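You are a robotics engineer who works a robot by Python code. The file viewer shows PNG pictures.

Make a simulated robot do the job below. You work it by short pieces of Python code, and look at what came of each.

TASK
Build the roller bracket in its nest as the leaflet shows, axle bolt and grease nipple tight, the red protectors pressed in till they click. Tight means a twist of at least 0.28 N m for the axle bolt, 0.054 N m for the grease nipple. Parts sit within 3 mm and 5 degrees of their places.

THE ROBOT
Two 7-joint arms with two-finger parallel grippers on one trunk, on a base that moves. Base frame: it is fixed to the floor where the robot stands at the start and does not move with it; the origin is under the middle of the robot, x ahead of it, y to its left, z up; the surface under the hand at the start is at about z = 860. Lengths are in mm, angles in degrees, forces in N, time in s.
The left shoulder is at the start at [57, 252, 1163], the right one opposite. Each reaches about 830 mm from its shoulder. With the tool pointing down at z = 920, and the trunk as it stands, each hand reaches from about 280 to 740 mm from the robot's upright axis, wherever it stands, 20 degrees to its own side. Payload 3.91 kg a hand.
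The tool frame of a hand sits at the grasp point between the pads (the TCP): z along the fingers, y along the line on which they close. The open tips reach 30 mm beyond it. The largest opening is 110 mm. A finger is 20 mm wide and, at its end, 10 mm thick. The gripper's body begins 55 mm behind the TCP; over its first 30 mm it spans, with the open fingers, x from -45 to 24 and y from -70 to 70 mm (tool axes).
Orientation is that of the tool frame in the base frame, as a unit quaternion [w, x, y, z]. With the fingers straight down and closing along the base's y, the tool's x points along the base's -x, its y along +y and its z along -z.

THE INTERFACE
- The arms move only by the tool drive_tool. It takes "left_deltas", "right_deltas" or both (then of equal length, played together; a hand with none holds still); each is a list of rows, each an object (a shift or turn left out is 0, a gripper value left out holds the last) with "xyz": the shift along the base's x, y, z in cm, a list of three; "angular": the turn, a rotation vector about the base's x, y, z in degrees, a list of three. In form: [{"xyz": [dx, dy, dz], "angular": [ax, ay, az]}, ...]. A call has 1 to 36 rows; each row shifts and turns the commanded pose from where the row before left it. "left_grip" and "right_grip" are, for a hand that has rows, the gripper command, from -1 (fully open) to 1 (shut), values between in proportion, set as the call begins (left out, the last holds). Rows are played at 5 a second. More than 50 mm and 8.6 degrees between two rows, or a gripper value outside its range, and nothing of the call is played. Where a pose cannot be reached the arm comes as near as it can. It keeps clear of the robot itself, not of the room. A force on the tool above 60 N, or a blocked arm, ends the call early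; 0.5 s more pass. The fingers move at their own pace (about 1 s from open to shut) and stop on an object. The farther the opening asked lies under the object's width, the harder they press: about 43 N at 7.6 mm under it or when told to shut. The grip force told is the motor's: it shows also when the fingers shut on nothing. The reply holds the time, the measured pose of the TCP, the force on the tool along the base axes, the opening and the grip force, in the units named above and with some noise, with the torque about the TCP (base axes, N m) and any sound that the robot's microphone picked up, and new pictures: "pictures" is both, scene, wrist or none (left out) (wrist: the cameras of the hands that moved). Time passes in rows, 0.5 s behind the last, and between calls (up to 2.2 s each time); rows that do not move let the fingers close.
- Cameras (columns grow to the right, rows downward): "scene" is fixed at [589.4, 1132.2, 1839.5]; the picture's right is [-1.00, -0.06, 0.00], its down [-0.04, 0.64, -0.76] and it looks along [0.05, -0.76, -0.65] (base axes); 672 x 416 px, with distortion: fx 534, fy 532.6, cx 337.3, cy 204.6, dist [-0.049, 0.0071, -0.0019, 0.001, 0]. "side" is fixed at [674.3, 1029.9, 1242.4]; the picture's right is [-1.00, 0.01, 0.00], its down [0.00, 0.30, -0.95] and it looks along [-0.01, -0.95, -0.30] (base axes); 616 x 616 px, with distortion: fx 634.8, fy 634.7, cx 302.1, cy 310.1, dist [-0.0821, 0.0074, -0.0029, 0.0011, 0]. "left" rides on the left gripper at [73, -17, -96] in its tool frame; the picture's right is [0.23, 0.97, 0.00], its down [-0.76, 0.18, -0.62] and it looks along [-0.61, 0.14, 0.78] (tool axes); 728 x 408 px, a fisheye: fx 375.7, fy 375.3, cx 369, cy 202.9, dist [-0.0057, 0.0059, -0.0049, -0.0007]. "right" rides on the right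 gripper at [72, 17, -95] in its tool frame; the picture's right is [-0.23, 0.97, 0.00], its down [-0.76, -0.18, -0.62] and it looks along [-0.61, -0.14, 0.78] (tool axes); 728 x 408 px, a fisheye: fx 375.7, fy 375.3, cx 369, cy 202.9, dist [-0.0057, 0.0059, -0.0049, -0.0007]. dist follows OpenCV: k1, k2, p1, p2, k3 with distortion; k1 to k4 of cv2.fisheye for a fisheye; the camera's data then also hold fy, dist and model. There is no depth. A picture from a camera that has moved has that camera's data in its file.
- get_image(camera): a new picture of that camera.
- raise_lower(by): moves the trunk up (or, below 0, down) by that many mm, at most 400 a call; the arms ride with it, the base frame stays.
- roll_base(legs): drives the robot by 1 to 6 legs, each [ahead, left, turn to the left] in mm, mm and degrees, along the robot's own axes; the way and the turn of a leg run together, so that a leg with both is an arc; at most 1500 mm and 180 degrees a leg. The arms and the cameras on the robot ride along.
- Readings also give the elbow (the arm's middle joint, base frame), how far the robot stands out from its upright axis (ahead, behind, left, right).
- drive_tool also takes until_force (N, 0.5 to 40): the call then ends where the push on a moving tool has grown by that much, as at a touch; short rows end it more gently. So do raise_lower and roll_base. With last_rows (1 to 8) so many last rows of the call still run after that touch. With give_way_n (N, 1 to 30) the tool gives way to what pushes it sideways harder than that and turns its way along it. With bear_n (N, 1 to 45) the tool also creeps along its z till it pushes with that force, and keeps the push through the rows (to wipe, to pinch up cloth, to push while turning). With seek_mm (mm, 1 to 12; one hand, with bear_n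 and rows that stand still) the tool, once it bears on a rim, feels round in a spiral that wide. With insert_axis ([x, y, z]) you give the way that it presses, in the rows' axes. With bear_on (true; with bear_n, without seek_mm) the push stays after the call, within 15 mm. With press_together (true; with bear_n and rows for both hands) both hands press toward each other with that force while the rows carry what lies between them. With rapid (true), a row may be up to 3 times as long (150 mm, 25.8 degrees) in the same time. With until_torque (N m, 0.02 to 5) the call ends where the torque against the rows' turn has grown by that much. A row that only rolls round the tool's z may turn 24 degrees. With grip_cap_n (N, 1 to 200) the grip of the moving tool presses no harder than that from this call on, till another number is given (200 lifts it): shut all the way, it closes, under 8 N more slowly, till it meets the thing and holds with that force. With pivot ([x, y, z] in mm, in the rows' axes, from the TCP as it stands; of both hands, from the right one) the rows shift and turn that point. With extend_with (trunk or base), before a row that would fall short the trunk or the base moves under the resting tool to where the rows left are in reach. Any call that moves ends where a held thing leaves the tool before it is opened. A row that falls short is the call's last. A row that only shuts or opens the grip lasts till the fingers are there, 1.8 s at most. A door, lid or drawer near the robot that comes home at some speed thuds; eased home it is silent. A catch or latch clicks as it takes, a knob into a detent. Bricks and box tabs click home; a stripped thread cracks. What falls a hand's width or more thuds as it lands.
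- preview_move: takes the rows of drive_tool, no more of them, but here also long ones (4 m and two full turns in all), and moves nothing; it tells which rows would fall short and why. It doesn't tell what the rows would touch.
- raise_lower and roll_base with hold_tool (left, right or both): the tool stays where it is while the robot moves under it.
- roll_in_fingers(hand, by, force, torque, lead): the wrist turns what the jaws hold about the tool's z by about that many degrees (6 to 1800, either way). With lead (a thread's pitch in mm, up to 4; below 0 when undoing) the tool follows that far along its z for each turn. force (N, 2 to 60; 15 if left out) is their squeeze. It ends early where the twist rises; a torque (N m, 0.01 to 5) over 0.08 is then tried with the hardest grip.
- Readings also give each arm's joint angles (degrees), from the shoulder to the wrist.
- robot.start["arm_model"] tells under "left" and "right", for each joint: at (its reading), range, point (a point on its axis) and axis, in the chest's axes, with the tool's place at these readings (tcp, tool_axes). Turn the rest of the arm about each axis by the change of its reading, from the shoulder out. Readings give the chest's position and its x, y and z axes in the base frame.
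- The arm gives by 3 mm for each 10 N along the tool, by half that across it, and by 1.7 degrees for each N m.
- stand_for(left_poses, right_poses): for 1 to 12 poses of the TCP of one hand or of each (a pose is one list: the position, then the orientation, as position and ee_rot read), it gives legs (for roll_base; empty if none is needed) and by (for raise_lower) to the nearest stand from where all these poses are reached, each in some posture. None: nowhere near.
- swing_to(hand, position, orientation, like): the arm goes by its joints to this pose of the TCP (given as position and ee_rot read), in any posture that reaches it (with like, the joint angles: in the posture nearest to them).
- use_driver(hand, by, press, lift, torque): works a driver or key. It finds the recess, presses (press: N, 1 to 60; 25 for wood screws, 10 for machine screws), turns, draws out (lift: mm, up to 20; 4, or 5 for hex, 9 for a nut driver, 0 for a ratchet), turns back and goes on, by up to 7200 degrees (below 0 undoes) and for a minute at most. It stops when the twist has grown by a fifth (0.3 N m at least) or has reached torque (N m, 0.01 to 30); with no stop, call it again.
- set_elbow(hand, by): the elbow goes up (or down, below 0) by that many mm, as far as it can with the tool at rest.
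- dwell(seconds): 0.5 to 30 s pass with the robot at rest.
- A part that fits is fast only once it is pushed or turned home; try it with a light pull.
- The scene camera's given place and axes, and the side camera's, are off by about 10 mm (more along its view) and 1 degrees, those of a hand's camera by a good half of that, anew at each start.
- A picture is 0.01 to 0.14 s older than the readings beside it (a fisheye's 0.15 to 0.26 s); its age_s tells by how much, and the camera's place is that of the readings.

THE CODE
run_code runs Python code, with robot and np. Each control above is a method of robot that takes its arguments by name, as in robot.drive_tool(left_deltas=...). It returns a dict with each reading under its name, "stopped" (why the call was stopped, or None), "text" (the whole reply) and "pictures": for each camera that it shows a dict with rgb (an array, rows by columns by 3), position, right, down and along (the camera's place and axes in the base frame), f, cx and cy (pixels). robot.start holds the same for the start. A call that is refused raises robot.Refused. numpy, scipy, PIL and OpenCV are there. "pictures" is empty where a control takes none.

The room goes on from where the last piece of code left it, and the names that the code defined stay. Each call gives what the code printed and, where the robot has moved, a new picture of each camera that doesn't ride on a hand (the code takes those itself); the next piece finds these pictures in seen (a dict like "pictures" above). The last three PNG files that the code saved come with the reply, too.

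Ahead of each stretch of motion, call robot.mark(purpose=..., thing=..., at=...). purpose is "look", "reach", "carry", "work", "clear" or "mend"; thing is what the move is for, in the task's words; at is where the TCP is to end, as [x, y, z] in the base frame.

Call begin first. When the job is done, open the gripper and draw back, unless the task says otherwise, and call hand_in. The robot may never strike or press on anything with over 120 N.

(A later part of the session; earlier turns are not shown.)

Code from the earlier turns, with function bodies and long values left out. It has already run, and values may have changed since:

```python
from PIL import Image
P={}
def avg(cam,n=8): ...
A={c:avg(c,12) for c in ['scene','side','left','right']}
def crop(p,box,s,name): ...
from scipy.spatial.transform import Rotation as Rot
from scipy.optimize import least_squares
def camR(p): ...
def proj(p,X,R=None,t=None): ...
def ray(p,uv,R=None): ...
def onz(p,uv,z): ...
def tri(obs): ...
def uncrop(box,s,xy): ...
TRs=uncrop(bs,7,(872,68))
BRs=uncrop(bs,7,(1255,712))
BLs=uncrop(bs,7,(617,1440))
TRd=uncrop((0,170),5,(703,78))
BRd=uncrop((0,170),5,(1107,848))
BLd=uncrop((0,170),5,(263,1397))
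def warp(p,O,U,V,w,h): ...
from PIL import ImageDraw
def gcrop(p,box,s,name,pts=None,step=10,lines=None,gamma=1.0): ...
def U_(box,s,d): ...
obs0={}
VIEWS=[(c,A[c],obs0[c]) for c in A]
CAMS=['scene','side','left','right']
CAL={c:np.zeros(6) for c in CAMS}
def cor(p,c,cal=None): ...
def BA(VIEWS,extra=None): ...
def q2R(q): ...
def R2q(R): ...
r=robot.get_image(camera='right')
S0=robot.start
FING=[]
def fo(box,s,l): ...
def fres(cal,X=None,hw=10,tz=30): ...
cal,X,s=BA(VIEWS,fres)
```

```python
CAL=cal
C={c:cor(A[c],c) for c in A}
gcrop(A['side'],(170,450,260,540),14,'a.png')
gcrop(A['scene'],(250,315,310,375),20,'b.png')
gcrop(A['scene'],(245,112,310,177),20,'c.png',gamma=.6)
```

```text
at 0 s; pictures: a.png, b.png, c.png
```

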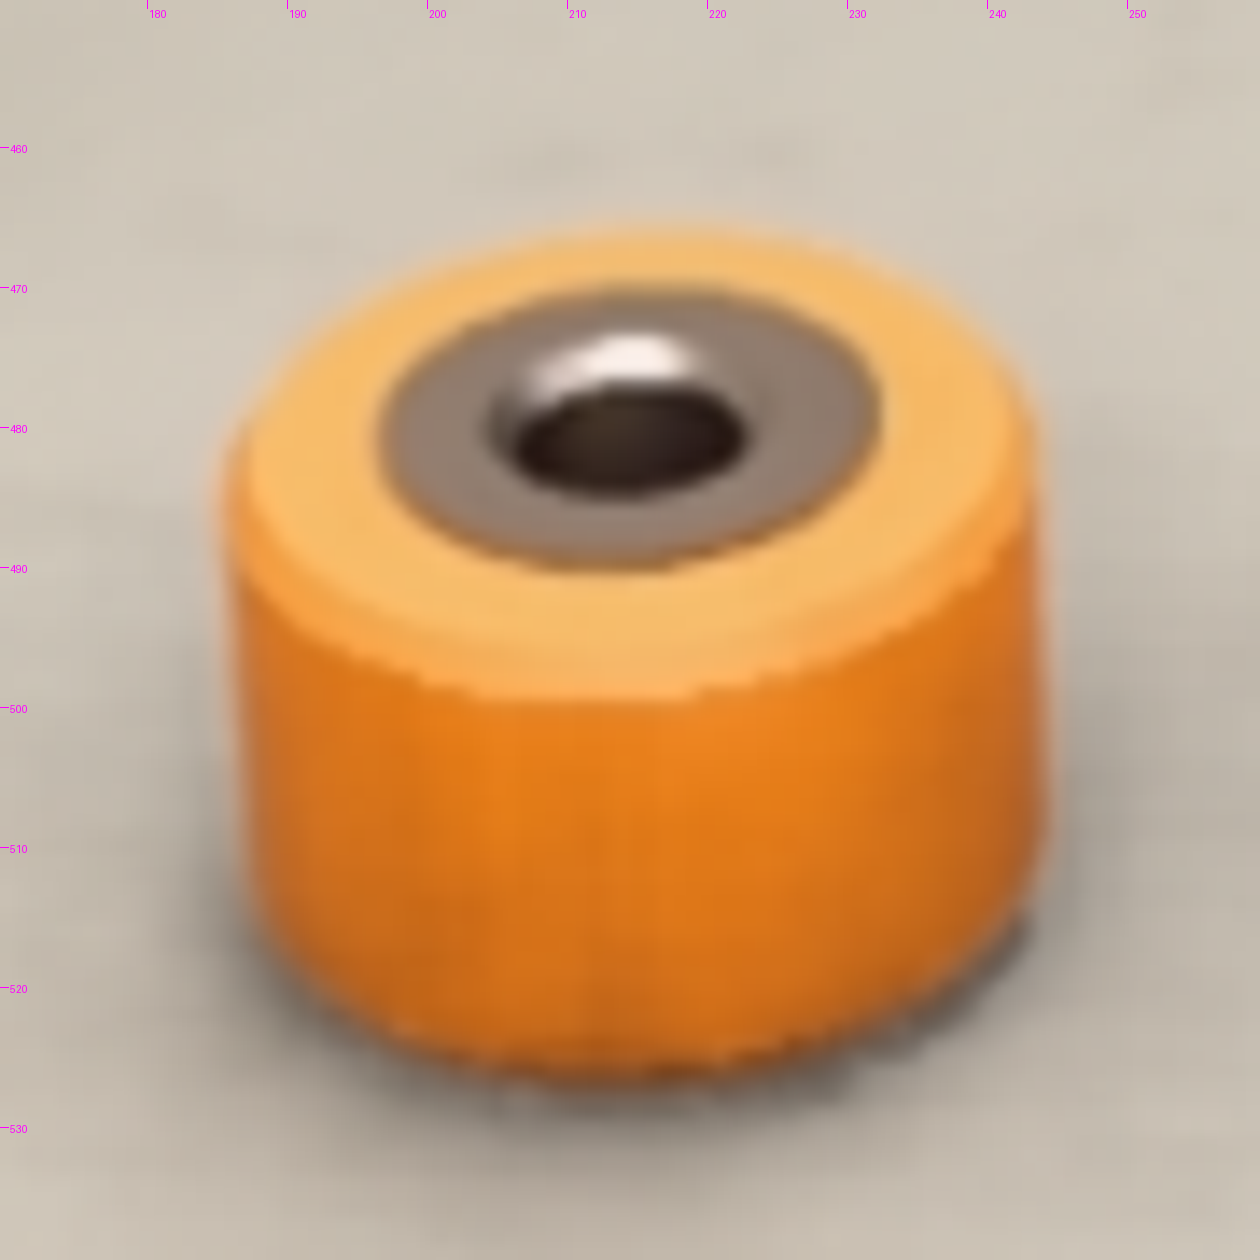

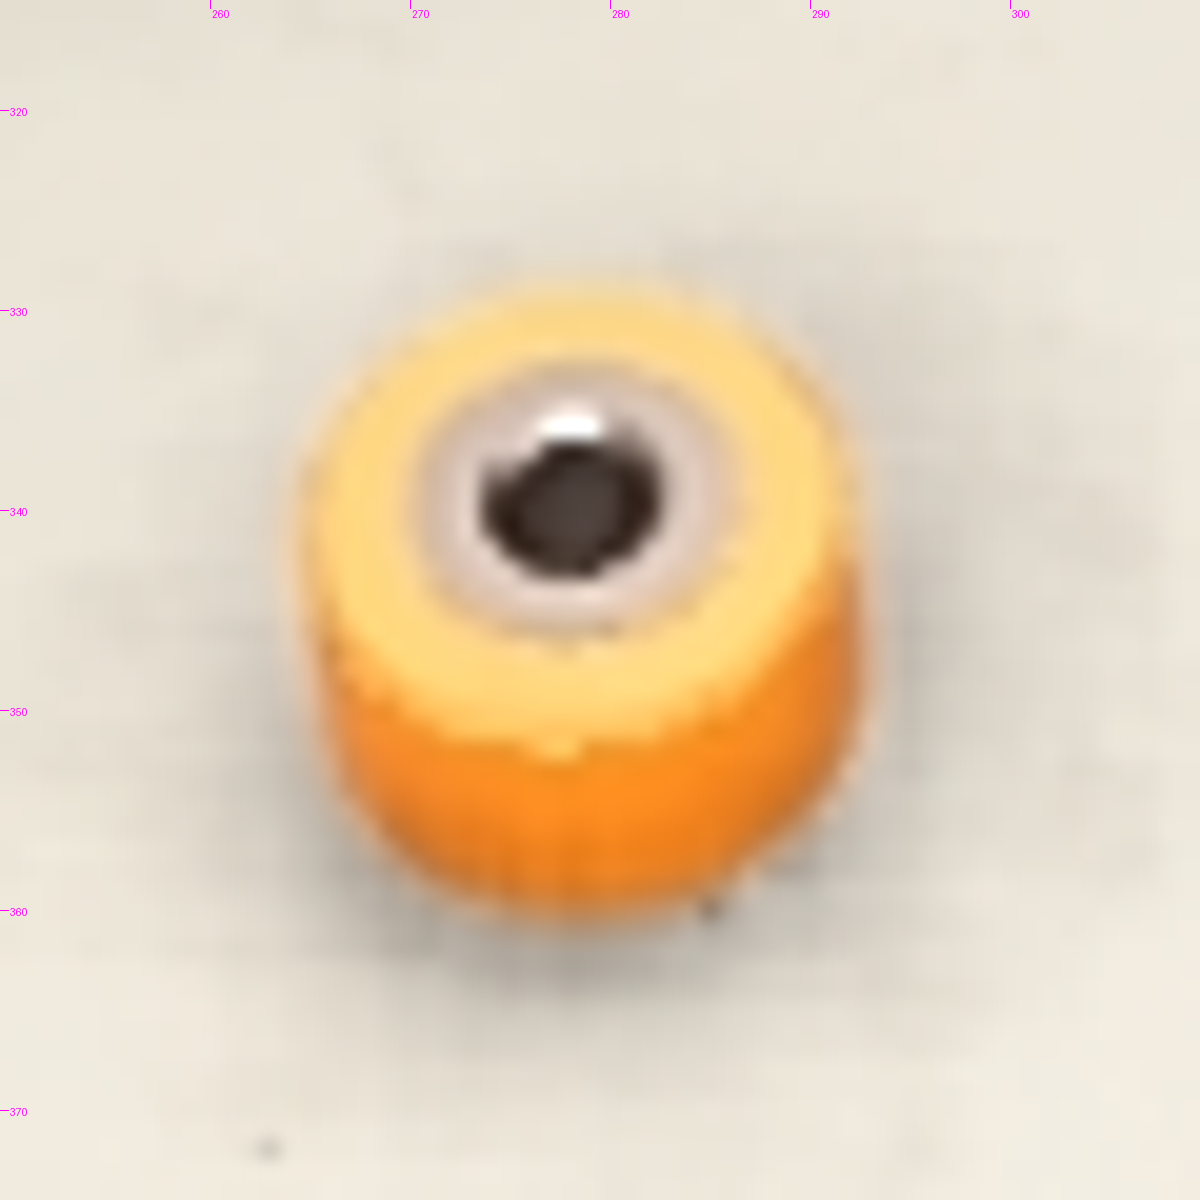

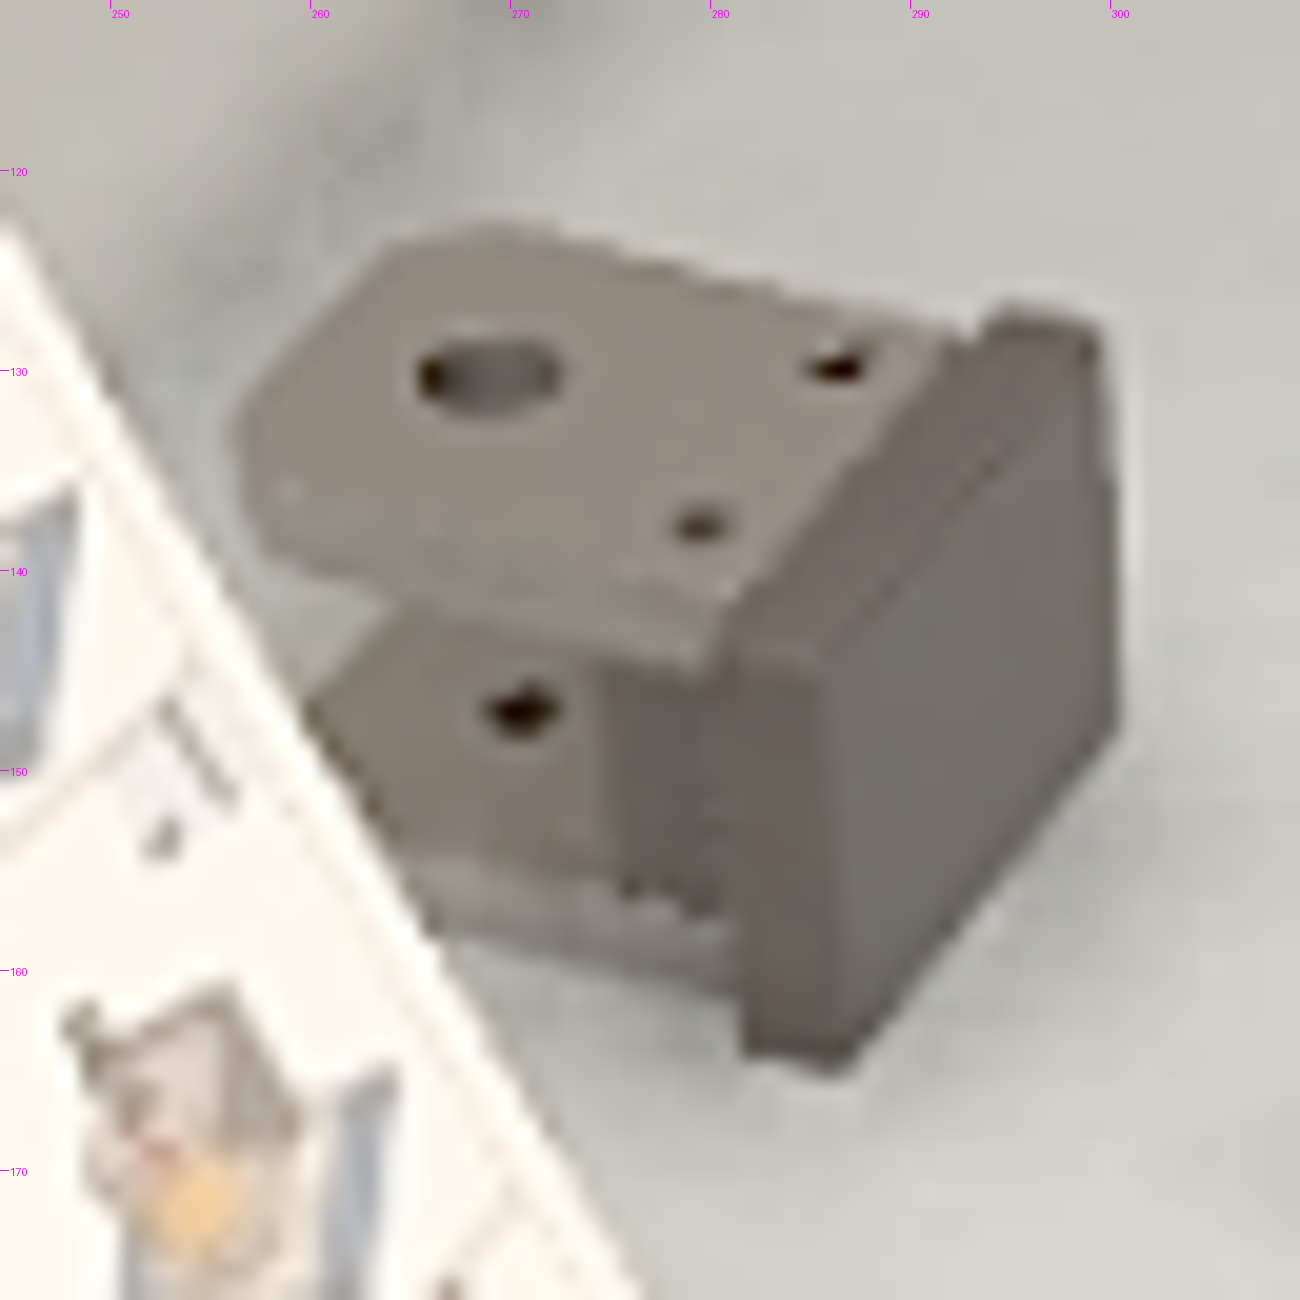

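```python
obs0['side']['roll']=uncrop((170,450),14,(629,426)); obs0['scene']['roll']=uncrop((250,315),20,(574,497))
CAL,X,s=BA(VIEWS,fres); C={c:cor(A[c],c) for c in A}
print(CAL); print(X['roll'],X['H'],X['qL'],X['bNR'],X['cNR'])
zr=X['roll'][2]
for xy in [(219,500),(1037,470),(378,440),(882,412),(512,450),(748,435),(480,430)]:
    print(np.linalg.norm(onz(C['side'],uncrop((170,450),14,xy),zr-(3 if xy[1]>445 else 0))[:2]-X['roll'][:2]))
TH=np.radians(-19.0); eu=np.array([np.cos(TH),np.sin(TH),0]); ev=np.array([-np.sin(TH),np.cos(TH),0]); ez=np.array([0,0,1.])
N0=np.mean([X[k] for k in ('cNR','cNL','cFL','cFR')],0); print(N0); O=N0*[1,1,0]
def W(u,v,z): return O+u*eu+v*ev+z*ez
def B(p): p=np.asarray(p)-O; return np.stack([p@eu,p@ev,p@ez],-1)
for k in X: print(k,B(X[k]))
sc=lambda xy,z:B(onz(C['scene'],uncrop((245,112),20,xy),z))
zt=X['H'][2]
for xy in [(228,425),(385,245),(510,222),(950,330),(1005,305),(1100,325),(825,660),(730,645),(255,500),(715,600),(415,378),(566,372)]: print(xy,sc(xy,zt))
for z in [870,874,878,882]: print('lowhole',sc((522,708),z))
for xy in [(430,935),(740,1000),(742,1058),(845,1080)]: print(sc(xy,861))
print(sc((610,880),877))
def ortho(p,u0,u1,v0,v1,z,s,name=None,step=10,gamma=1.0,circles=()):
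    # rows: u from far (top) to near; cols: v from left to right
    w=int((v1-v0)*s); h=int((u1-u0)*s)
    a=warp(p,W(u1,v1,z),-ev*(v1-v0),-eu*(u1-u0),w,h)
    if gamma!=1: a=(255*(a/255.)**gamma).astype(np.uint8)
    im=Image.fromarray(a); d=ImageDraw.Draw(im)
    for v in range(int(np.ceil(v0/step))*step,int(v1)+1,step):
        x=(v1-v)*s; d.line([(x,0),(x,8)],fill=(255,0,255)); d.text((x+2,8),str(v),fill=(255,0,255))
        for u in range(int(np.ceil(u0/step))*step,int(u1)+1,step):
            y=(u1-u)*s; d.ellipse([x-1,y-1,x+1,y+1],fill=(255,0,255))
    for u in range(int(np.ceil(u0/step))*step,int(u1)+1,step):
        y=(u1-u)*s; d.text((10,y-4),str(u),fill=(255,0,255))
    for u,v,r in circles:
        x=(v1-v)*s;y=(u1-u)*s; d.ellipse([x-r*s,y-r*s,x+r*s,y+r*s],outline=(0,255,0))
    if name: im.save(name)
    return im
ortho(C['scene'],-700,600,-700,900,861,1,'a.png',step=100)
sd=lambda xy,z:B(onz(C['side'],uncrop((170,245),6,xy),z))
for xy in [(722,702),(988,735),(828,588),(1076,615),(585,670),(612,672),(712,570),(1068,702),(1098,705),(1133,650)]: print('wall',xy,sd(xy,N0[2]))
```

```text
{'scene': array([-0.07, -1.58, -3.78, -0.69,  0.09, -0.33]), 'side': array([-1.81, -1.6 , -2.12, -0.08,  0.63, -0.17]), 'left': array([-4.2 ,  2.1 , -0.09,  0.19, -0.12, -0.79]), 'right': array([ -3.77,  -8.67, -13.67,   0.28,  -0.08,   0.16])}
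[752.07 486.11 898.03] [ 887.37 -241.73  939.59] [ 826.74 -171.02  861.33] [513.66  29.48 866.96] [546.71  56.88 879.37]
28.96094467674184
28.79215429998424
17.685865229058134
17.780256186278248
8.82281990346088
8.539473744068513
10.559549615200417
[637.02  91.21 879.5 ]
H [ 345.11 -233.3   939.59]
bFL [ 91.36  99.36 866.95]
bFR [ 91.26 -99.16 867.02]
bNL [-96.1   98.71 866.97]
bNR [-96.54 -98.53 866.96]
blk [ -28.17 -381.95  878.84]
bolt [  42.07 -199.25  963.57]
bush [ -28.02 -319.34  896.03]
cFL [ 74.43  62.77 879.53]
cFR [ 73.47 -62.8  879.53]
cNL [-73.68  61.88 879.55]
cNR [-74.22 -61.86 879.37]
cu1 [ -27.98 -256.73  878.3 ]
cu2 [ -27.8  -194.33  878.3 ]
hL [ 297.12 -210.44  939.62]
hR [ 297.44 -258.2   939.61]
kFL [  71.43 -163.69  899.7 ]
kFR [  71.32 -413.4   899.66]
kNL [  16.83 -164.61  899.64]
kNR [  16.8  -413.32  899.66]
lBL [214.57 369.43 864.97]
lBR [189.22 -50.3  864.89]
lTR [ 340.11  -62.05 1124.48]
pL [ 261.04 -182.69  937.93]
pR [ 266.96 -289.79  936.21]
qL [ 264.76 -186.17  861.33]
qR [ 265.71 -287.7   861.24]
red1 [  41.69 -358.26  910.34]
red2 [  42.06 -308.74  909.77]
roll [-19.79 410.84 898.03]
tNL [ -62.35 -164.14  865.32]
tNR [ -62.48 -411.97  865.53]
(228, 425) [ 375.38 -205.7   939.59]
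(385, 245) [ 378.05 -260.28  939.59]
(510, 222) [ 363.2  -273.93  939.59]
(950, 330) [ 285.56 -273.16  939.59]
(1005, 305) [ 280.89 -282.93  939.59]
(1100, 325) [ 264.8  -283.6   939.59]
(825, 660) [ 262.34 -185.05  939.59]
(730, 645) [ 277.14 -183.    939.59]
(255, 500) [ 361.39 -189.21  939.59]
(715, 600) [ 284.7  -192.7   939.59]
(415, 378) [ 355.34 -228.55  939.59]
(566, 372) [ 334.71 -239.19  939.59]
lowhole [ 350.4  -243.06  870.  ]
lowhole [ 347.38 -238.07  874.  ]
lowhole [ 344.35 -233.08  878.  ]
lowhole [ 341.33 -228.09  882.  ]
[ 340.93 -193.72  861.  ]
[ 288.48 -197.51  861.  ]
[ 281.26 -184.2   861.  ]
[ 264.11 -185.38  861.  ]
[ 310.46 -198.49  877.  ]
wall (722, 702) [ 27.55  46.54 879.5 ]
wall (988, 735) [-42.68  45.79 879.5 ]
wall (828, 588) [ 27.42 -42.59 879.5 ]
wall (1076, 615) [-42.77 -44.27 879.5 ]
wall (585, 670) [ 68.67  37.15 879.5 ]
wall (612, 672) [ 61.51  36.17 879.5 ]
wall (712, 570) [ 62.57 -45.86 879.5 ]
wall (1068, 702) [-56.25  17.86 879.5 ]
wall (1098, 705) [-64.02  17.38 879.5 ]
wall (1133, 650) [-63.54 -23.53 879.5 ]
at 0 s; pictures: a.png
```

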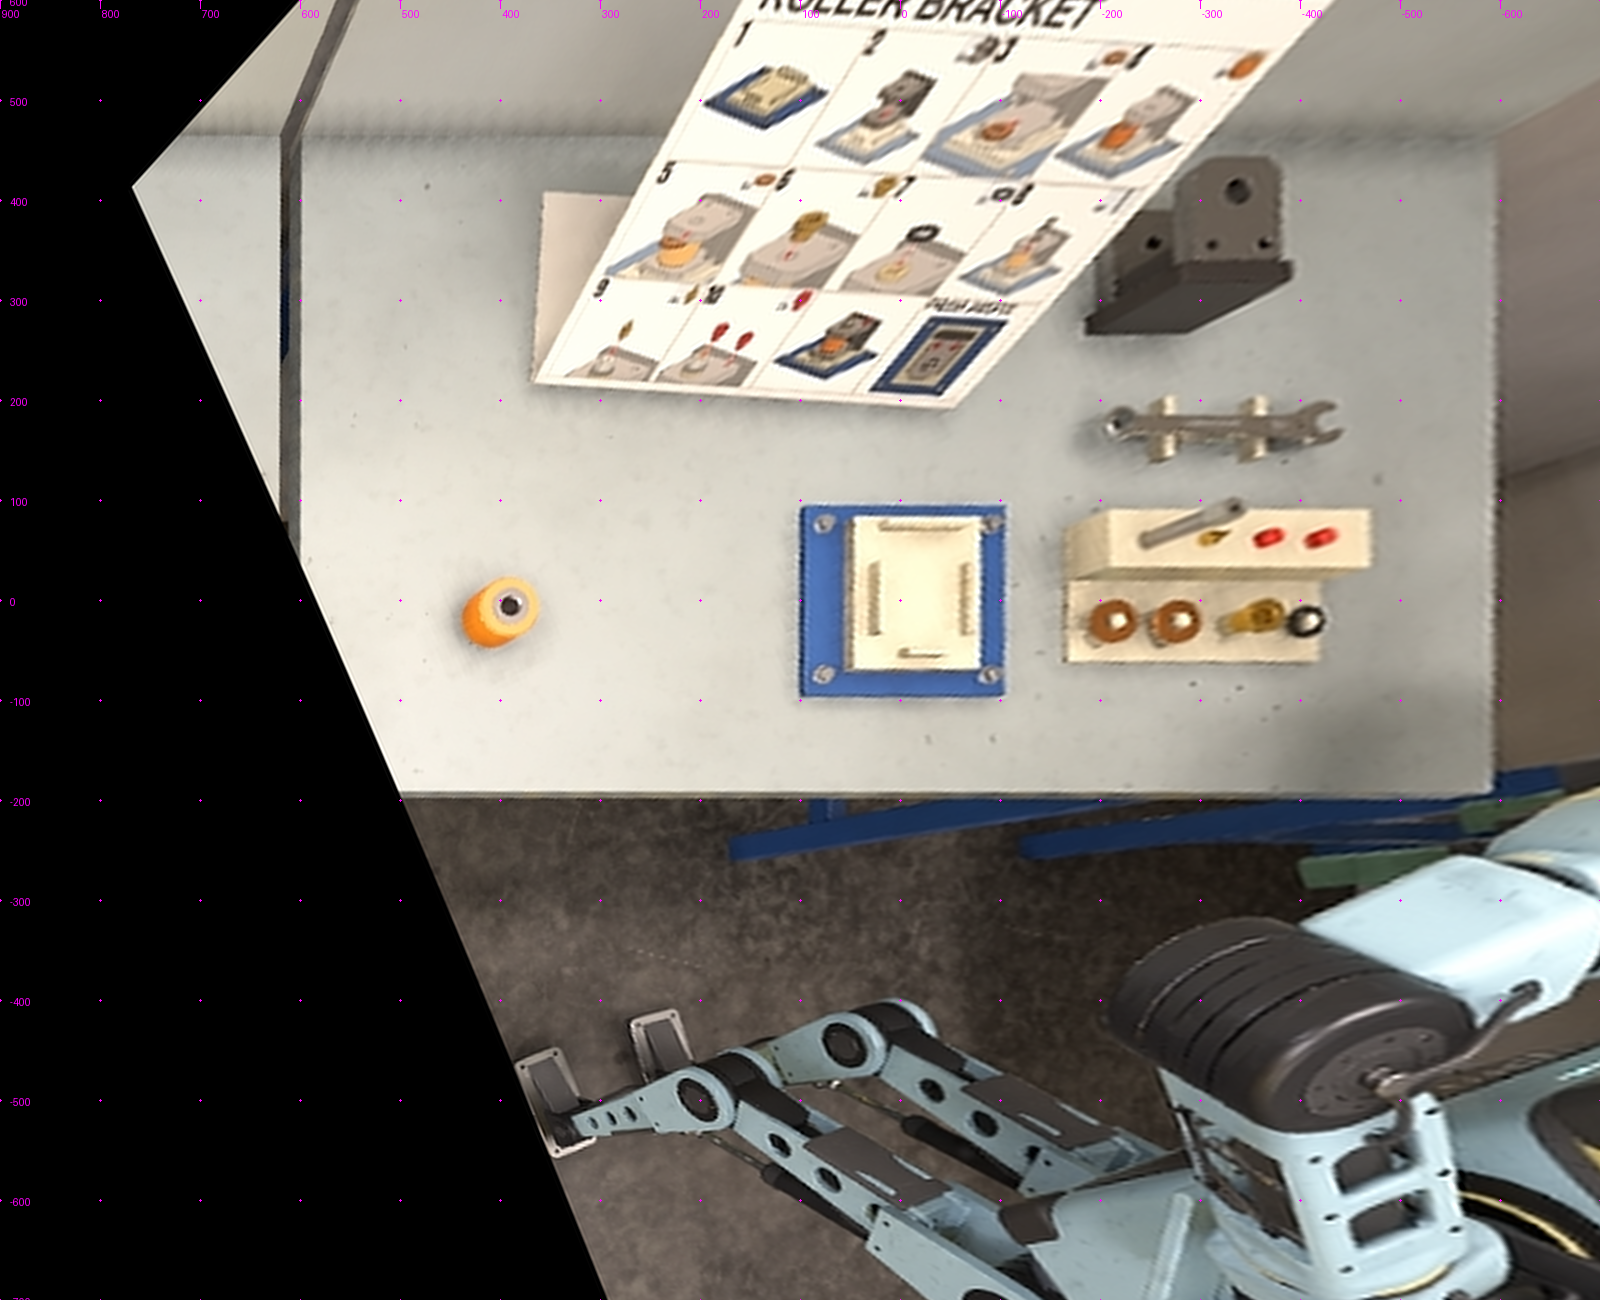

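```python
AM=S0['arm_model']
def fk(h,q):
    m=AM[h]; R=np.eye(3); t=np.zeros(3); pts=[]
    for i in range(7):
        a=np.array(m['axis'][i]); a=a/np.linalg.norm(a); p=np.array(m['point'][i])
        pts.append(R@p+t)
        Ri=Rot.from_rotvec(a*np.radians(q[i]-m['at'][i])).as_matrix()
        t=R@(p-Ri@p)+t; R=R@Ri
    return R@np.array(m['tcp'])+t, R@np.array(m['tool_axes']).T, np.array(pts)
Rz=lambda a:Rot.from_euler('z',a,degrees=True).as_matrix()
def ORI(az,al=90):
    """az: bench azimuth of the way the fingers lean (and the camera side), al: degrees below level"""
    d=np.cos(np.radians(az))*eu+np.sin(np.radians(az))*ev; a=np.radians(al)
    z=np.cos(a)*d-np.sin(a)*ez; x=np.sin(a)*d+np.cos(a)*ez
    return np.stack([x,np.cross(z,x),z],1)
CH0=(np.array(S0['chest position']),np.array(S0['chest axes']).T)
for h in AM:
    t,R,pts=fk(h,S0[h+'_joint angles']); print(CH0[0]+CH0[1]@t,S0[h+'_position'], CH0[0]+CH0[1]@pts[3])
def chest(u,v,hd):
    R=Rz(hd-19); return W(u,v,0)+R@CH0[0],R@CH0[1]
def ik(h,ch,p,R,q0,reg=0.02):
    pc=ch[1].T@(p-ch[0]); Rc=ch[1].T@R; lo,hi=np.array(AM[h]['range']).T
    def f(q):
        t,Rq,_=fk(h,q); return np.r_[t-pc,200*Rot.from_matrix(Rq@Rc.T).as_rotvec(),reg*(q-q0)]
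    s=least_squares(f,np.clip(q0,lo+3.1,hi-3.1),bounds=(lo+3,hi-3),max_nfev=60)
    return s.x,np.linalg.norm(s.fun[:6]),B(ch[0]+ch[1]@fk(h,s.x)[2][3])
pose=lambda p,R:[float(a) for a in p]+R2q(R)
RP=[(W(310,-235,932),ORI(180)),(W(310,-235,1040),ORI(180)),(W(14,0,951),ORI(0)),(W(-50,-210,897),ORI(35,25)),(W(-45,-15,920),ORI(35,25)),(W(-28,-382,905),ORI(90)),(W(-20,0,1090),ORI(90))]
LP=[(W(-40,411,890),ORI(0,25)),(W(-40,10,930),ORI(-30,25)),(W(-110,10,930),ORI(-30,25))]
print(robot.stand_for(right_poses=[pose(*a) for a in RP],left_poses=[pose(*a) for a in LP])['text'])
print(robot.stand_for(right_poses=[pose(*a) for a in RP[:3]])['text'])
print(robot.stand_for(right_poses=[pose(*a) for a in RP[2:]],left_poses=[pose(*a) for a in LP])['text'])
print(B([0,0,0]))
```

```text
[ 345.07  120.09 1174.31] [345.7, 120.1, 1174.9] [ 319.18  417.45 1285.49]
[ 390.72 -183.   1145.03] [391.2, -183.1, 1145.7] [ 311.76 -459.1  1221.08]
legs: None
by: None
legs: [[300.0, 75.0, 0.0]]
by: 0.0
legs: [[150.0, 225.0, 0.0]]
by: 0.0
[-572.62 -293.63    0.  ]
at 0 s; pictures: scene, side
```

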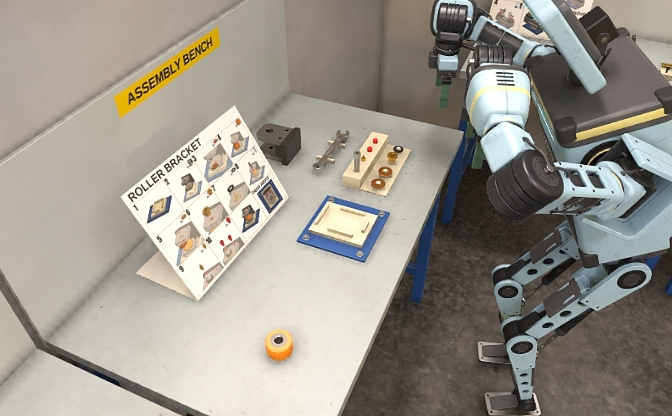

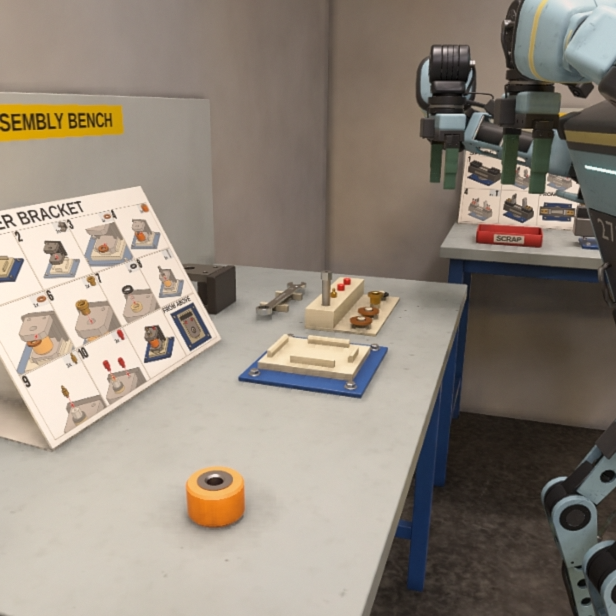

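```python
from scipy.spatial.transform import Slerp
def track(h,ch,q,seq,start=None,n=6,show=True):
    # seq of (name,p,az,al), interpolated in az/al
    out=[]; prev=start
    for nm,p,az,al in seq:
        worst=0
        for s in (np.linspace(0,1,n+1)[1:] if prev else [1]):
            pp,a,l=(p,az,al) if not prev else (prev[0]*(1-s)+p*s,prev[1]*(1-s)+az*s,prev[2]*(1-s)+al*s)
            q,e,el=ik(h,ch,pp,ORI(a,l),q); worst=max(worst,e)
        prev=(p,az,al); out.append((nm,q,e))
        if show: print(f'{nm:8s}',np.round(q),'err %.1f/%.1f'%(e,worst),'elbow',np.round(el))
    return out
RS=[('brk',W(310,-235,932),180,90),('brkup',W(290,-225,1000),180,90),('nest',W(14,0,951),0,90),('cu2',W(-50,-210,897),35,25),('w1',W(-45,-15,920),35,25),('w1pre',W(-100,-55,920),35,25),('cu1',W(-28,-257,905),0,90),('w2',W(-65,0,968),0,90),('blk',W(-28,-382,905),0,90),('bolt',W(-20,0,1090),0,90)]
LS=[('roll',W(-45,411,890),0,25),('pre',W(-110,40,930),-30,25),('in',W(-40,10,930),-30,25)]
for st in [(-320,-100,0),(-350,-50,0),(-380,-60,0),(-350,-150,19),(-420,-100,0),(-450,-60,0)]:
    ch=chest(*st); print(st)
    R=Rz(st[2]-19)
    track('right',ch,np.array(S0['right_joint angles']),RS,start=(W(st[0],st[1],0)+R@S0['right_position'],180+st[2],90))
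    track('left',ch,np.array(S0['left_joint angles']),LS,start=(W(st[0],st[1],0)+R@S0['left_position'],-180+st[2],90))
```

```text
(-320, -100, 0)
brk      [ 108.   17.  -85.   59.  -97.   89. -138.] err 0.0/0.0 elbow [  62. -419. 1129.]
brkup    [ 113.   19.  -83.   66.  -93.   96. -133.] err 0.0/0.0 elbow [  61. -430. 1161.]
nest     [ 101.   -4.  -82.  102. -102.  101.  104.] err 0.0/0.0 elbow [  58. -301. 1088.]
cu2      [ 116.  -14. -144.  141. -161.  112.  147.] err 101.7/101.7 elbow [  55. -253. 1150.]
w1       [ 124.  -20. -127.  136. -161.  100.  137.] err 11.4/80.0 elbow [  40. -216. 1195.]
w1pre    [ 114.  -20. -127.  141. -161.  112.  134.] err 29.3/29.3 elbow [  41. -215. 1143.]
cu1      [  76.   41.  -67.  141. -110.  109.   91.] err 6.3/46.5 elbow [ -43. -549. 1006.]
w2       [  93.   -9.  -78.  113. -104.  112.  117.] err 0.0/0.0 elbow [  40. -269. 1050.]
blk      [  60.   67.  -47.  141. -105.  100.   66.] err 18.0/23.9 elbow [-158. -649. 1052.]
bolt     [112.  -9. -68. 103. -86. 112. 113.] err 0.0/21.3 elbow [  61. -274. 1163.]
roll     [ 119.  136. -133.  130.  113.    3.  127.] err 0.0/0.0 elbow [-485.  400. 1124.]
pre      [  54.   52. -127.  141.   97.   84.   95.] err 87.4/87.4 elbow [-169.  399.  958.]
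in       [  52.   50. -102.  141.  120.   69.   87.] err 77.3/87.2 elbow [-157.  388.  951.]
(-350, -50, 0)
brk      [ 108.   17.  -85.   48.  -97.   89. -149.] err 0.0/0.0 elbow [  32. -369. 1131.]
brkup    [ 114.   20.  -83.   58.  -94.   96. -142.] err 0.0/0.0 elbow [  29. -388. 1163.]
nest     [ 101.    5.  -81.  106. -101.  101.   99.] err 0.0/0.0 elbow [  32. -303. 1088.]
cu2      [ -12.   41.  -15.  141. -161.   19.    4.] err 48.1/72.6 elbow [-419. -516.  938.]
w1       [ -21.  -20.  -30.  140. -161.   47.  -54.] err 38.2/51.1 elbow [-493. -174.  927.]
w1pre    [ -38.  -20.  -35.  141. -161.   31.  -65.] err 39.7/39.7 elbow [-554. -172.  997.]
cu1      [  68.   49.  -54.  140. -111.  109.   78.] err 0.0/102.0 elbow [-118. -537. 1003.]
w2       [  93.    1.  -76.  119. -103.  112.  113.] err 0.0/0.0 elbow [  20. -276. 1049.]
blk      [  75.   80.  -63.  138. -103.   87.   57.] err 0.0/7.0 elbow [-218. -624. 1118.]
bolt     [112.   1. -67. 108. -85. 112. 108.] err 0.0/1.1 elbow [  40. -279. 1162.]
roll     [ 104.  119. -132.  137.  125.   27.  122.] err 0.0/0.0 elbow [-435.  505. 1167.]
pre      [  52.   38. -114.  141.  114.   88.   81.] err 77.5/81.7 elbow [-174.  383.  908.]
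in       [ 43.  35. -81. 141. 141.  72.  63.] err 53.0/75.1 elbow [-195.  369.  890.]
(-380, -60, 0)
brk      [ 110.    4.  -85.   22.  -96.   88. -162.] err 0.1/0.1 elbow [  10. -304. 1138.]
brkup    [ 115.   12.  -84.   41.  -95.   95. -151.] err 0.0/0.0 elbow [   8. -349. 1168.]
nest     [ 101.    4.  -81.   99. -102.  100.   93.] err 0.0/0.0 elbow [   3. -304. 1092.]
cu2      [  -6.  -18.   11.  141. -130.   70.  -60.] err 36.8/53.4 elbow [-456. -217.  870.]
w1       [ -12.  -20.  -28.  136. -161.   50.  -49.] err 43.5/43.5 elbow [-483. -185.  897.]
w1pre    [ -29.  -20.  -31.  141. -161.   40.  -59.] err 34.3/41.0 elbow [-553. -184.  955.]
cu1      [  69.   45.  -53.  134. -112.  111.   74.] err 0.0/95.3 elbow [-133. -529.  994.]
w2       [  93.    0.  -74.  113. -105.  112.  107.] err 0.0/0.0 elbow [ -10. -284. 1050.]
blk      [  78.   74.  -64.  133. -103.   90.   57.] err 0.0/0.0 elbow [-219. -624. 1103.]
bolt     [112.   0. -68. 102. -87. 112. 102.] err 0.0/0.0 elbow [   9. -284. 1164.]
roll     [ 100.  113. -126.  133.  129.   29.  123.] err 0.0/0.0 elbow [-431.  508. 1170.]
pre      [  65.   41. -119.  141.  121.   85.   90.] err 77.0/78.0 elbow [-159.  392.  951.]
in       [ 67.  41. -95. 141. 152.  74.  77.] err 44.1/73.4 elbow [-142.  386.  959.]
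(-350, -150, 19)
brk      [ 106.   40.  -83.   75.  -96.   90. -126.] err 0.0/0.0 elbow [ 104. -465. 1126.]
brkup    [ 112.   41.  -81.   81.  -93.   97. -122.] err 0.0/0.0 elbow [ 104. -469. 1155.]
nest     [ 101.   10.  -81.  106. -100.  100.  113.] err 0.0/0.0 elbow [ 103. -292. 1094.]
cu2      [ 121.  -20. -144.  141. -138.  112.  169.] err 101.5/101.5 elbow [  34. -146. 1172.]
w1       [ 129.  -20. -133.  134. -151.  104.  154.] err 0.0/78.9 elbow [  25. -145. 1223.]
w1pre    [ 123.  -20. -130.  141. -149.  112.  154.] err 20.5/20.5 elbow [  29. -143. 1190.]
cu1      [  69.   48.  -59.  141. -106.  110.  102.] err 31.7/50.7 elbow [  31. -531. 1003.]
w2       [  93.    2.  -74.  114. -104.  112.  125.] err 0.0/19.2 elbow [  77. -252. 1050.]
blk      [  17.   64.   -1.  141. -103.  108.   69.] err 53.3/55.0 elbow [-105. -649. 1014.]
bolt     [112.   4. -68. 106. -86. 112. 121.] err 0.0/53.1 elbow [ 100. -259. 1163.]
roll     [ 100.   91. -113.  115.  123.   12.  135.] err 0.0/0.0 elbow [-471.  428. 1146.]
pre      [  94.   60. -128.  141.  124.   38.  109.] err 62.8/62.8 elbow [-309.  423. 1082.]
in       [ 115.   37. -135.  141.  153.   55.  109.] err 25.6/58.2 elbow [-176.  371. 1145.]
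(-420, -100, 0)
brk      [ 110.   -5.  -85.   11.  -96.   81. -165.] err 30.7/30.7 elbow [ -35. -295. 1141.]
brkup    [ 116.   -6.  -82.   11.  -98.   90. -163.] err 17.2/28.1 elbow [ -36. -288. 1176.]
nest     [ 100.   -4.  -77.   84. -106.  102.   85.] err 0.0/0.0 elbow [ -43. -298. 1086.]
cu2      [   6.   19.  -19.  141. -161.   51.   -6.] err 13.5/31.4 elbow [-434. -449.  850.]
w1       [   0.  -20.  -28.  127. -161.   49.  -43.] err 55.5/55.5 elbow [-464. -225.  870.]
w1pre    [ -16.  -20.  -30.  138. -161.   47.  -52.] err 42.6/53.8 elbow [-543. -224.  911.]
cu1      [  89.   41.  -74.  124. -106.   99.   79.] err 0.0/68.5 elbow [-117. -550. 1055.]
w2       [  98.   -4.  -76.   99. -104.  107.   99.] err 0.0/0.0 elbow [ -45. -297. 1077.]
blk      [  86.   63.  -70.  126. -103.   93.   61.] err 0.0/0.0 elbow [-204. -636. 1087.]
bolt     [114.  -6. -69.  87. -91. 111.  93.] err 0.0/0.0 elbow [ -36. -289. 1173.]
roll     [ 104.  109. -122.  124.  131.   22.  126.] err 0.0/0.0 elbow [-451.  475. 1162.]
pre      [  88.   56. -130.  141.  124.   66.  108.] err 71.9/71.9 elbow [-189.  415. 1054.]
in       [ 104.   47. -125.  141.  157.   66.  103.] err 31.6/67.0 elbow [-126.  378. 1101.]
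(-450, -60, 0)
brk      [ 110.   -1.  -85.   11.  -97.   78. -168.] err 48.3/48.3 elbow [ -62. -276. 1141.]
brkup    [ 116.   -2.  -80.   11. -101.   87. -167.] err 34.1/45.6 elbow [ -62. -270. 1175.]
nest     [  97.    1.  -73.   85. -109.  105.   79.] err 0.0/5.2 elbow [ -72. -288. 1073.]
cu2      [  13.   35.  -20.  140. -158.   48.    8.] err 0.0/12.9 elbow [-420. -493.  883.]
w1       [   6.  -20.  -22.  128. -161.   58.  -40.] err 42.6/42.6 elbow [-461. -188.  859.]
w1pre    [  -8.  -20.  -22.  140. -161.   58.  -46.] err 31.4/41.1 elbow [-533. -187.  885.]
cu1      [  84.   45.  -66.  119. -108.  101.   68.] err 0.0/54.9 elbow [-167. -528. 1045.]
w2       [  94.    1.  -71.  101. -107.  111.   93.] err 0.0/0.0 elbow [ -77. -292. 1058.]
blk      [  80.   64.  -62.  119. -104.   94.   50.] err 0.0/0.0 elbow [-246. -600. 1080.]
bolt     [113.  -0. -68.  88. -92. 112.  88.] err 0.0/0.0 elbow [ -61. -284. 1166.]
roll     [  94.  101. -114.  127.  142.   31.  119.] err 0.0/0.0 elbow [-431.  524. 1162.]
pre      [  88.   45. -119.  141.  146.   73.   97.] err 53.4/53.4 elbow [-174.  410. 1037.]
in       [ 116.   34. -134.  140.  161.   74.  114.] err 16.2/45.9 elbow [-105.  360. 1149.]
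at 0 s; pictures: none, as the robot has not moved
```

```python
RS=[('nest',W(14,0,951),0,90),('cu2',W(-45,-210,897),40,25),('w1pre',W(-95,-75,920),45,25),('w1',W(-40,-20,920),45,25),('w1pre',W(-95,-75,920),45,25),('cu1',W(-28,-257,905),45,90),('w2',W(-65,0,968),45,90),('blk',W(-28,-382,905),45,90),('red',W(42,-358,935),90,90),('bolt',W(-20,0,1090),90,90)]
LS=[('roll',W(-45,411,890),-10,25),('pre',W(-110,60,930),-35,25),('in',W(-40,15,930),-35,25)]
for st in [(-520,-50,0),(-560,-50,0),(-600,-50,0),(-560,0,0),(-600,0,0),(-600,50,0)]:
    ch=chest(*st); print(st)
    R=Rz(st[2]-19)
    track('right',ch,np.array(S0['right_joint angles']),RS,start=(W(st[0],st[1],0)+R@S0['right_position'],180+st[2],90),n=12)
    track('left',ch,np.array(S0['left_joint angles']),LS,start=(W(st[0],st[1],0)+R@S0['left_position'],-180+st[2],90),n=12)
```

```text
(-520, -50, 0)
nest     [114.  -0. -93.  68. -89.  87.  68.] err 0.0/0.0 elbow [-131. -272. 1158.]
cu2      [  52.   58.  -56.  127. -161.   31.   39.] err 0.0/0.1 elbow [-356. -571.  996.]
w1pre    [  32.   19.  -36.  133. -161.   60.    5.] err 0.0/0.0 elbow [-398. -395.  848.]
w1       [  37.    4.  -34.  119. -161.   61.   -5.] err 3.1/3.1 elbow [-367. -310.  843.]
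w1pre    [  23.    6.  -26.  133. -159.   66.  -13.] err 0.0/2.7 elbow [-441. -322.  829.]
cu1      [  75.   34.  -48.  104. -119.  112.    7.] err 0.0/0.0 elbow [-228. -469.  994.]
w2       [  93.    1.  -66.   89. -113.  112.   34.] err 0.0/0.0 elbow [-148. -278. 1054.]
blk      [  80.   55.  -55.  102. -108.   99.   -4.] err 0.0/0.0 elbow [-278. -559. 1056.]
red      [  91.   44.  -60.   86. -108.  101.  -54.] err 0.0/0.0 elbow [-220. -513. 1074.]
bolt     [113.  -2. -67.  73. -98. 112. -17.] err 0.0/0.0 elbow [-132. -265. 1169.]
roll     [ 129.   93. -141.  115.  143.   17.  118.] err 0.1/1.5 elbow [-454.  535. 1141.]
pre      [ 120.   45. -136.  141.  161.   60.  110.] err 6.1/6.1 elbow [-211.  421. 1167.]
in       [ 131.   26. -144.  128.  161.   57.  131.] err 10.5/10.5 elbow [-163.  333. 1227.]
(-560, -50, 0)
nest     [113.  -5. -93.  53. -89.  87.  58.] err 0.0/0.0 elbow [-175. -244. 1155.]
cu2      [  67.   57.  -69.  119. -161.   27.   46.] err 0.0/0.0 elbow [-357. -567. 1022.]
w1pre    [  51.   32.  -52.  126. -161.   51.   25.] err 0.0/0.0 elbow [-355. -456.  906.]
w1       [  58.   21.  -54.  111. -160.   50.   23.] err 0.0/0.0 elbow [-309. -397.  907.]
w1pre    [  51.   32.  -52.  126. -161.   51.   25.] err 0.0/0.0 elbow [-355. -456.  906.]
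cu1      [  84.   34.  -58.   94. -115.  105.    4.] err 0.0/0.0 elbow [-245. -467. 1030.]
w2       [  94.   -2.  -63.   79. -117.  111.   25.] err 0.0/0.0 elbow [-188. -266. 1060.]
blk      [  81.   48.  -53.   92. -111.  101.  -10.] err 0.0/0.0 elbow [-292. -533. 1046.]
red      [  93.   37.  -59.   73. -111.  101.  -61.] err 0.0/0.0 elbow [-236. -483. 1076.]
bolt     [ 114.   -5.  -64.   61. -104.  112.  -27.] err 0.0/0.0 elbow [-175. -244. 1172.]
roll     [ 108.   86. -119.  109.  144.   17.  121.] err 0.1/1.5 elbow [-454.  532. 1142.]
pre      [ 130.   37. -144.  136.  161.   57.  122.] err 0.4/0.4 elbow [-232.  390. 1214.]
in       [ 132.   25. -144.  121.  161.   50.  134.] err 9.1/9.1 elbow [-202.  326. 1234.]
(-600, -50, 0)
nest     [112. -14. -92.  29. -90.  88.  44.] err 0.0/0.0 elbow [-229. -190. 1152.]
cu2      [  80.   55.  -81.  111. -161.   22.   51.] err 0.0/0.0 elbow [-363. -557. 1046.]
w1pre    [  68.   37.  -67.  118. -161.   43.   40.] err 0.0/0.0 elbow [-339. -478.  966.]
w1       [  74.   25.  -69.  103. -158.   41.   37.] err 0.0/0.0 elbow [-297. -417.  969.]
w1pre    [  68.   37.  -67.  118. -161.   43.   40.] err 0.0/0.0 elbow [-339. -478.  966.]
cu1      [  99.   34.  -77.   82. -103.   92.    2.] err 0.0/0.0 elbow [-259. -462. 1090.]
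w2       [ 106.   -1.  -78.   67. -103.   98.   21.] err 0.0/0.0 elbow [-214. -268. 1121.]
blk      [  98.   47.  -76.   81. -101.   90.  -12.] err 0.0/0.0 elbow [-302. -524. 1099.]
red      [ 105.   33.  -78.   58. -100.   92.  -66.] err 0.0/0.0 elbow [-250. -457. 1121.]
bolt     [121.  -9. -75.  44. -96. 104. -37.] err 0.0/0.0 elbow [-223. -221. 1207.]
roll     [ 119.   78. -130.  102.  140.   17.  130.] err 0.1/0.1 elbow [-452.  523. 1150.]
pre      [ 132.   35. -144.  129.  161.   50.  126.] err 0.9/0.9 elbow [-268.  381. 1224.]
in       [ 132.   23. -144.  113.  161.   43.  138.] err 6.4/6.4 elbow [-238.  315. 1237.]
(-560, 0, 0)
nest     [113.   4. -92.  63. -90.  88.  59.] err 0.0/0.0 elbow [-170. -248. 1154.]
cu2      [  73.   66.  -76.  118. -161.   17.   49.] err 0.0/0.0 elbow [-375. -543. 1060.]
w1pre    [  60.   47.  -62.  128. -161.   42.   38.] err 0.0/0.0 elbow [-346. -475.  970.]
w1       [  67.   34.  -64.  115. -158.   43.   35.] err 0.0/0.0 elbow [-296. -417.  959.]
w1pre    [  60.   47.  -62.  128. -161.   42.   38.] err 0.0/0.0 elbow [-346. -475.  970.]
cu1      [  94.   44.  -73.   94. -104.   94.    2.] err 0.0/0.0 elbow [-257. -463. 1082.]
w2       [ 102.   10.  -74.   87. -103.  102.   29.] err 0.0/0.0 elbow [-177. -281. 1099.]
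blk      [  93.   57.  -71.   89. -102.   91.  -14.] err 0.0/0.0 elbow [-307. -514. 1096.]
red      [ 101.   44.  -73.   71. -102.   94.  -65.] err 0.0/0.0 elbow [-248. -461. 1111.]
bolt     [116.   5. -71.  70. -95. 109. -25.] err 0.0/0.0 elbow [-170. -252. 1184.]
roll     [ 129.   79. -144.  115.  148.   28.  121.] err 0.0/18.6 elbow [-418.  575. 1160.]
pre      [ 129.   26. -144.  133.  161.   63.  129.] err 11.9/11.9 elbow [-200.  380. 1220.]
in       [ 132.   16. -144.  117.  161.   52.  140.] err 20.3/20.3 elbow [-186.  326. 1236.]
(-600, 0, 0)
nest     [112.  -2. -91.  46. -90.  88.  48.] err 0.0/0.0 elbow [-212. -209. 1152.]
cu2      [  86.   62.  -88.  110. -161.   13.   54.] err 0.0/0.0 elbow [-381. -531. 1076.]
w1pre    [  75.   47.  -75.  121. -161.   35.   47.] err 0.0/0.0 elbow [-347. -476. 1011.]
w1       [  80.   35.  -76.  107. -157.   35.   44.] err 0.0/0.0 elbow [-299. -418. 1007.]
w1pre    [  75.   47.  -75.  121. -161.   35.   47.] err 0.0/0.0 elbow [-347. -476. 1011.]
cu1      [107.  40. -90.  83. -95.  85.  -2.] err 0.0/0.0 elbow [-272. -443. 1126.]
w2       [112.   9. -88.  76. -92.  91.  22.] err 0.0/0.0 elbow [-210. -272. 1152.]
blk      [106.  51. -89.  78. -94.  84. -18.] err 0.0/0.0 elbow [-314. -493. 1131.]
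red      [110.  36. -89.  55. -92.  87. -72.] err 0.0/0.0 elbow [-259. -425. 1142.]
bolt     [124.   2. -84.  56. -85. 100. -34.] err 0.0/0.0 elbow [-216. -232. 1222.]
roll     [ 123.   73. -136.  108.  151.   26.  123.] err 0.0/0.6 elbow [-426.  565. 1158.]
pre      [ 131.   25. -144.  126.  161.   55.  133.] err 11.4/11.4 elbow [-241.  376. 1229.]
in       [ 132.   14. -144.  109.  161.   45.  143.] err 16.8/16.8 elbow [-225.  318. 1238.]
(-600, 50, 0)
nest     [112.   7. -90.  56. -91.  88.  49.] err 0.0/0.0 elbow [-210. -212. 1150.]
cu2      [  90.   67.  -93.  107. -148.    5.   42.] err 0.0/0.0 elbow [-401. -497. 1095.]
w1pre    [  79.   56.  -80.  122. -160.   27.   49.] err 0.0/0.0 elbow [-368. -462. 1047.]
w1       [  85.   43.  -82.  109. -156.   28.   47.] err 0.0/0.0 elbow [-313. -408. 1037.]
w1pre    [  79.   56.  -80.  122. -160.   27.   49.] err 0.0/0.0 elbow [-368. -462. 1047.]
cu1      [ 113.   45. -100.   82.  -89.   79.   -8.] err 0.0/0.0 elbow [-287. -415. 1151.]
w2       [118.  17. -96.  83. -86.  85.  21.] err 0.0/0.0 elbow [-217. -268. 1180.]
blk      [ 113.   54. -100.   73.  -88.   79.  -26.] err 0.0/0.0 elbow [-323. -453. 1151.]
red      [114.  38. -97.  49. -85.  84. -79.] err 0.0/0.0 elbow [-264. -385. 1155.]
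bolt     [128.  10. -92.  65. -78.  96. -35.] err 0.0/0.0 elbow [-220. -232. 1240.]
roll     [ 124.   67. -138.  113.  156.   35.  121.] err 0.0/4.6 elbow [-394.  601. 1164.]
pre      [ 131.   15. -144.  122.  161.   58.  139.] err 23.6/23.6 elbow [-225.  374. 1233.]
in       [ 131.    7. -144.  104.  161.   45.  149.] err 27.4/27.4 elbow [-219.  323. 1237.]
at 0 s; pictures: none, as the robot has not moved
```

```python
for st in [(-560,0,0),(-580,0,0),(-580,-30,0)]:
    ch=chest(*st); print(st); R=Rz(st[2]-19)
    track('left',ch,np.array(S0['left_joint angles']),[('up',W(-200,300,1050),-30,90),('roll',W(-45,411,890),-30,25)]+LS[1:],start=(W(st[0],st[1],0)+R@S0['left_position'],180+st[2],90),n=12)
def ony(p,uv,y):
    d=ray(p,uv)[0]; return p['position']+d*(y-p['position'][1])/d[1]
for uv,y in [((541,500),-100),((552,510),130),((600,435),130),((605,330),100),((600,255),100),((565,130),100),((583,200),100)]: print(uv,ony(C['side'],uv,y))
crop(A['side'],(380,200,616,616),3.5,'a.png'); crop(A['scene'],(400,0,672,416),3.5,'b.png'); crop(A['scene'],(415,0,505,120),11,'c.png')
```

```text
(-560, 0, 0)
up       [ 101.   68.  -59.  132.   99. -108. -146.] err 0.0/0.0 elbow [-353.  550. 1143.]
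roll     [ 107.   83. -117.  105.   49.    9. -152.] err 0.1/4.5 elbow [-438.  579. 1141.]
pre      [  46.   34.  -49.  133.    8.  -59. -145.] err 0.0/0.2 elbow [-379.  417.  900.]
in       [  55.   24.  -51.  118.   11.  -57. -148.] err 0.0/0.0 elbow [-326.  364.  903.]
(-580, 0, 0)
up       [ 102.   65.  -61.  128.   98. -108. -148.] err 0.0/0.0 elbow [-362.  544. 1143.]
roll     [ 119.   78. -131.  101.   57.   11. -157.] err 0.0/3.9 elbow [-433.  573. 1151.]
pre      [  54.   37.  -55.  130.    9.  -57. -139.] err 0.0/0.1 elbow [-369.  431.  926.]
in       [  62.   26.  -57.  114.   12.  -54. -142.] err 0.0/0.0 elbow [-320.  377.  929.]
(-580, -30, 0)
up       [ 102.   71.  -61.  127.   98. -107. -154.] err 0.0/0.0 elbow [-388.  527. 1148.]
roll     [ 114.   80. -124.   97.   33.   14. -134.] err 0.0/16.2 elbow [-444.  546. 1145.]
pre      [  58.   45.  -59.  132.   10.  -52. -133.] err 0.0/0.1 elbow [-370.  439.  960.]
in       [  66.   34.  -61.  116.   14.  -50. -137.] err 0.0/0.0 elbow [-318.  385.  955.]
(541, 500) [ 146.51 -100.    468.83]
(552, 510) [231.96 130.   605.79]
(600, 435) [171.16 130.   748.72]
(605, 330) [176.31 100.   920.48]
(600, 255) [ 202.95  100.   1042.34]
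(565, 130) [ 281.11  100.   1226.49]
(583, 200) [ 241.32  100.   1125.93]
at 0 s; pictures: a.png, b.png, c.png
```

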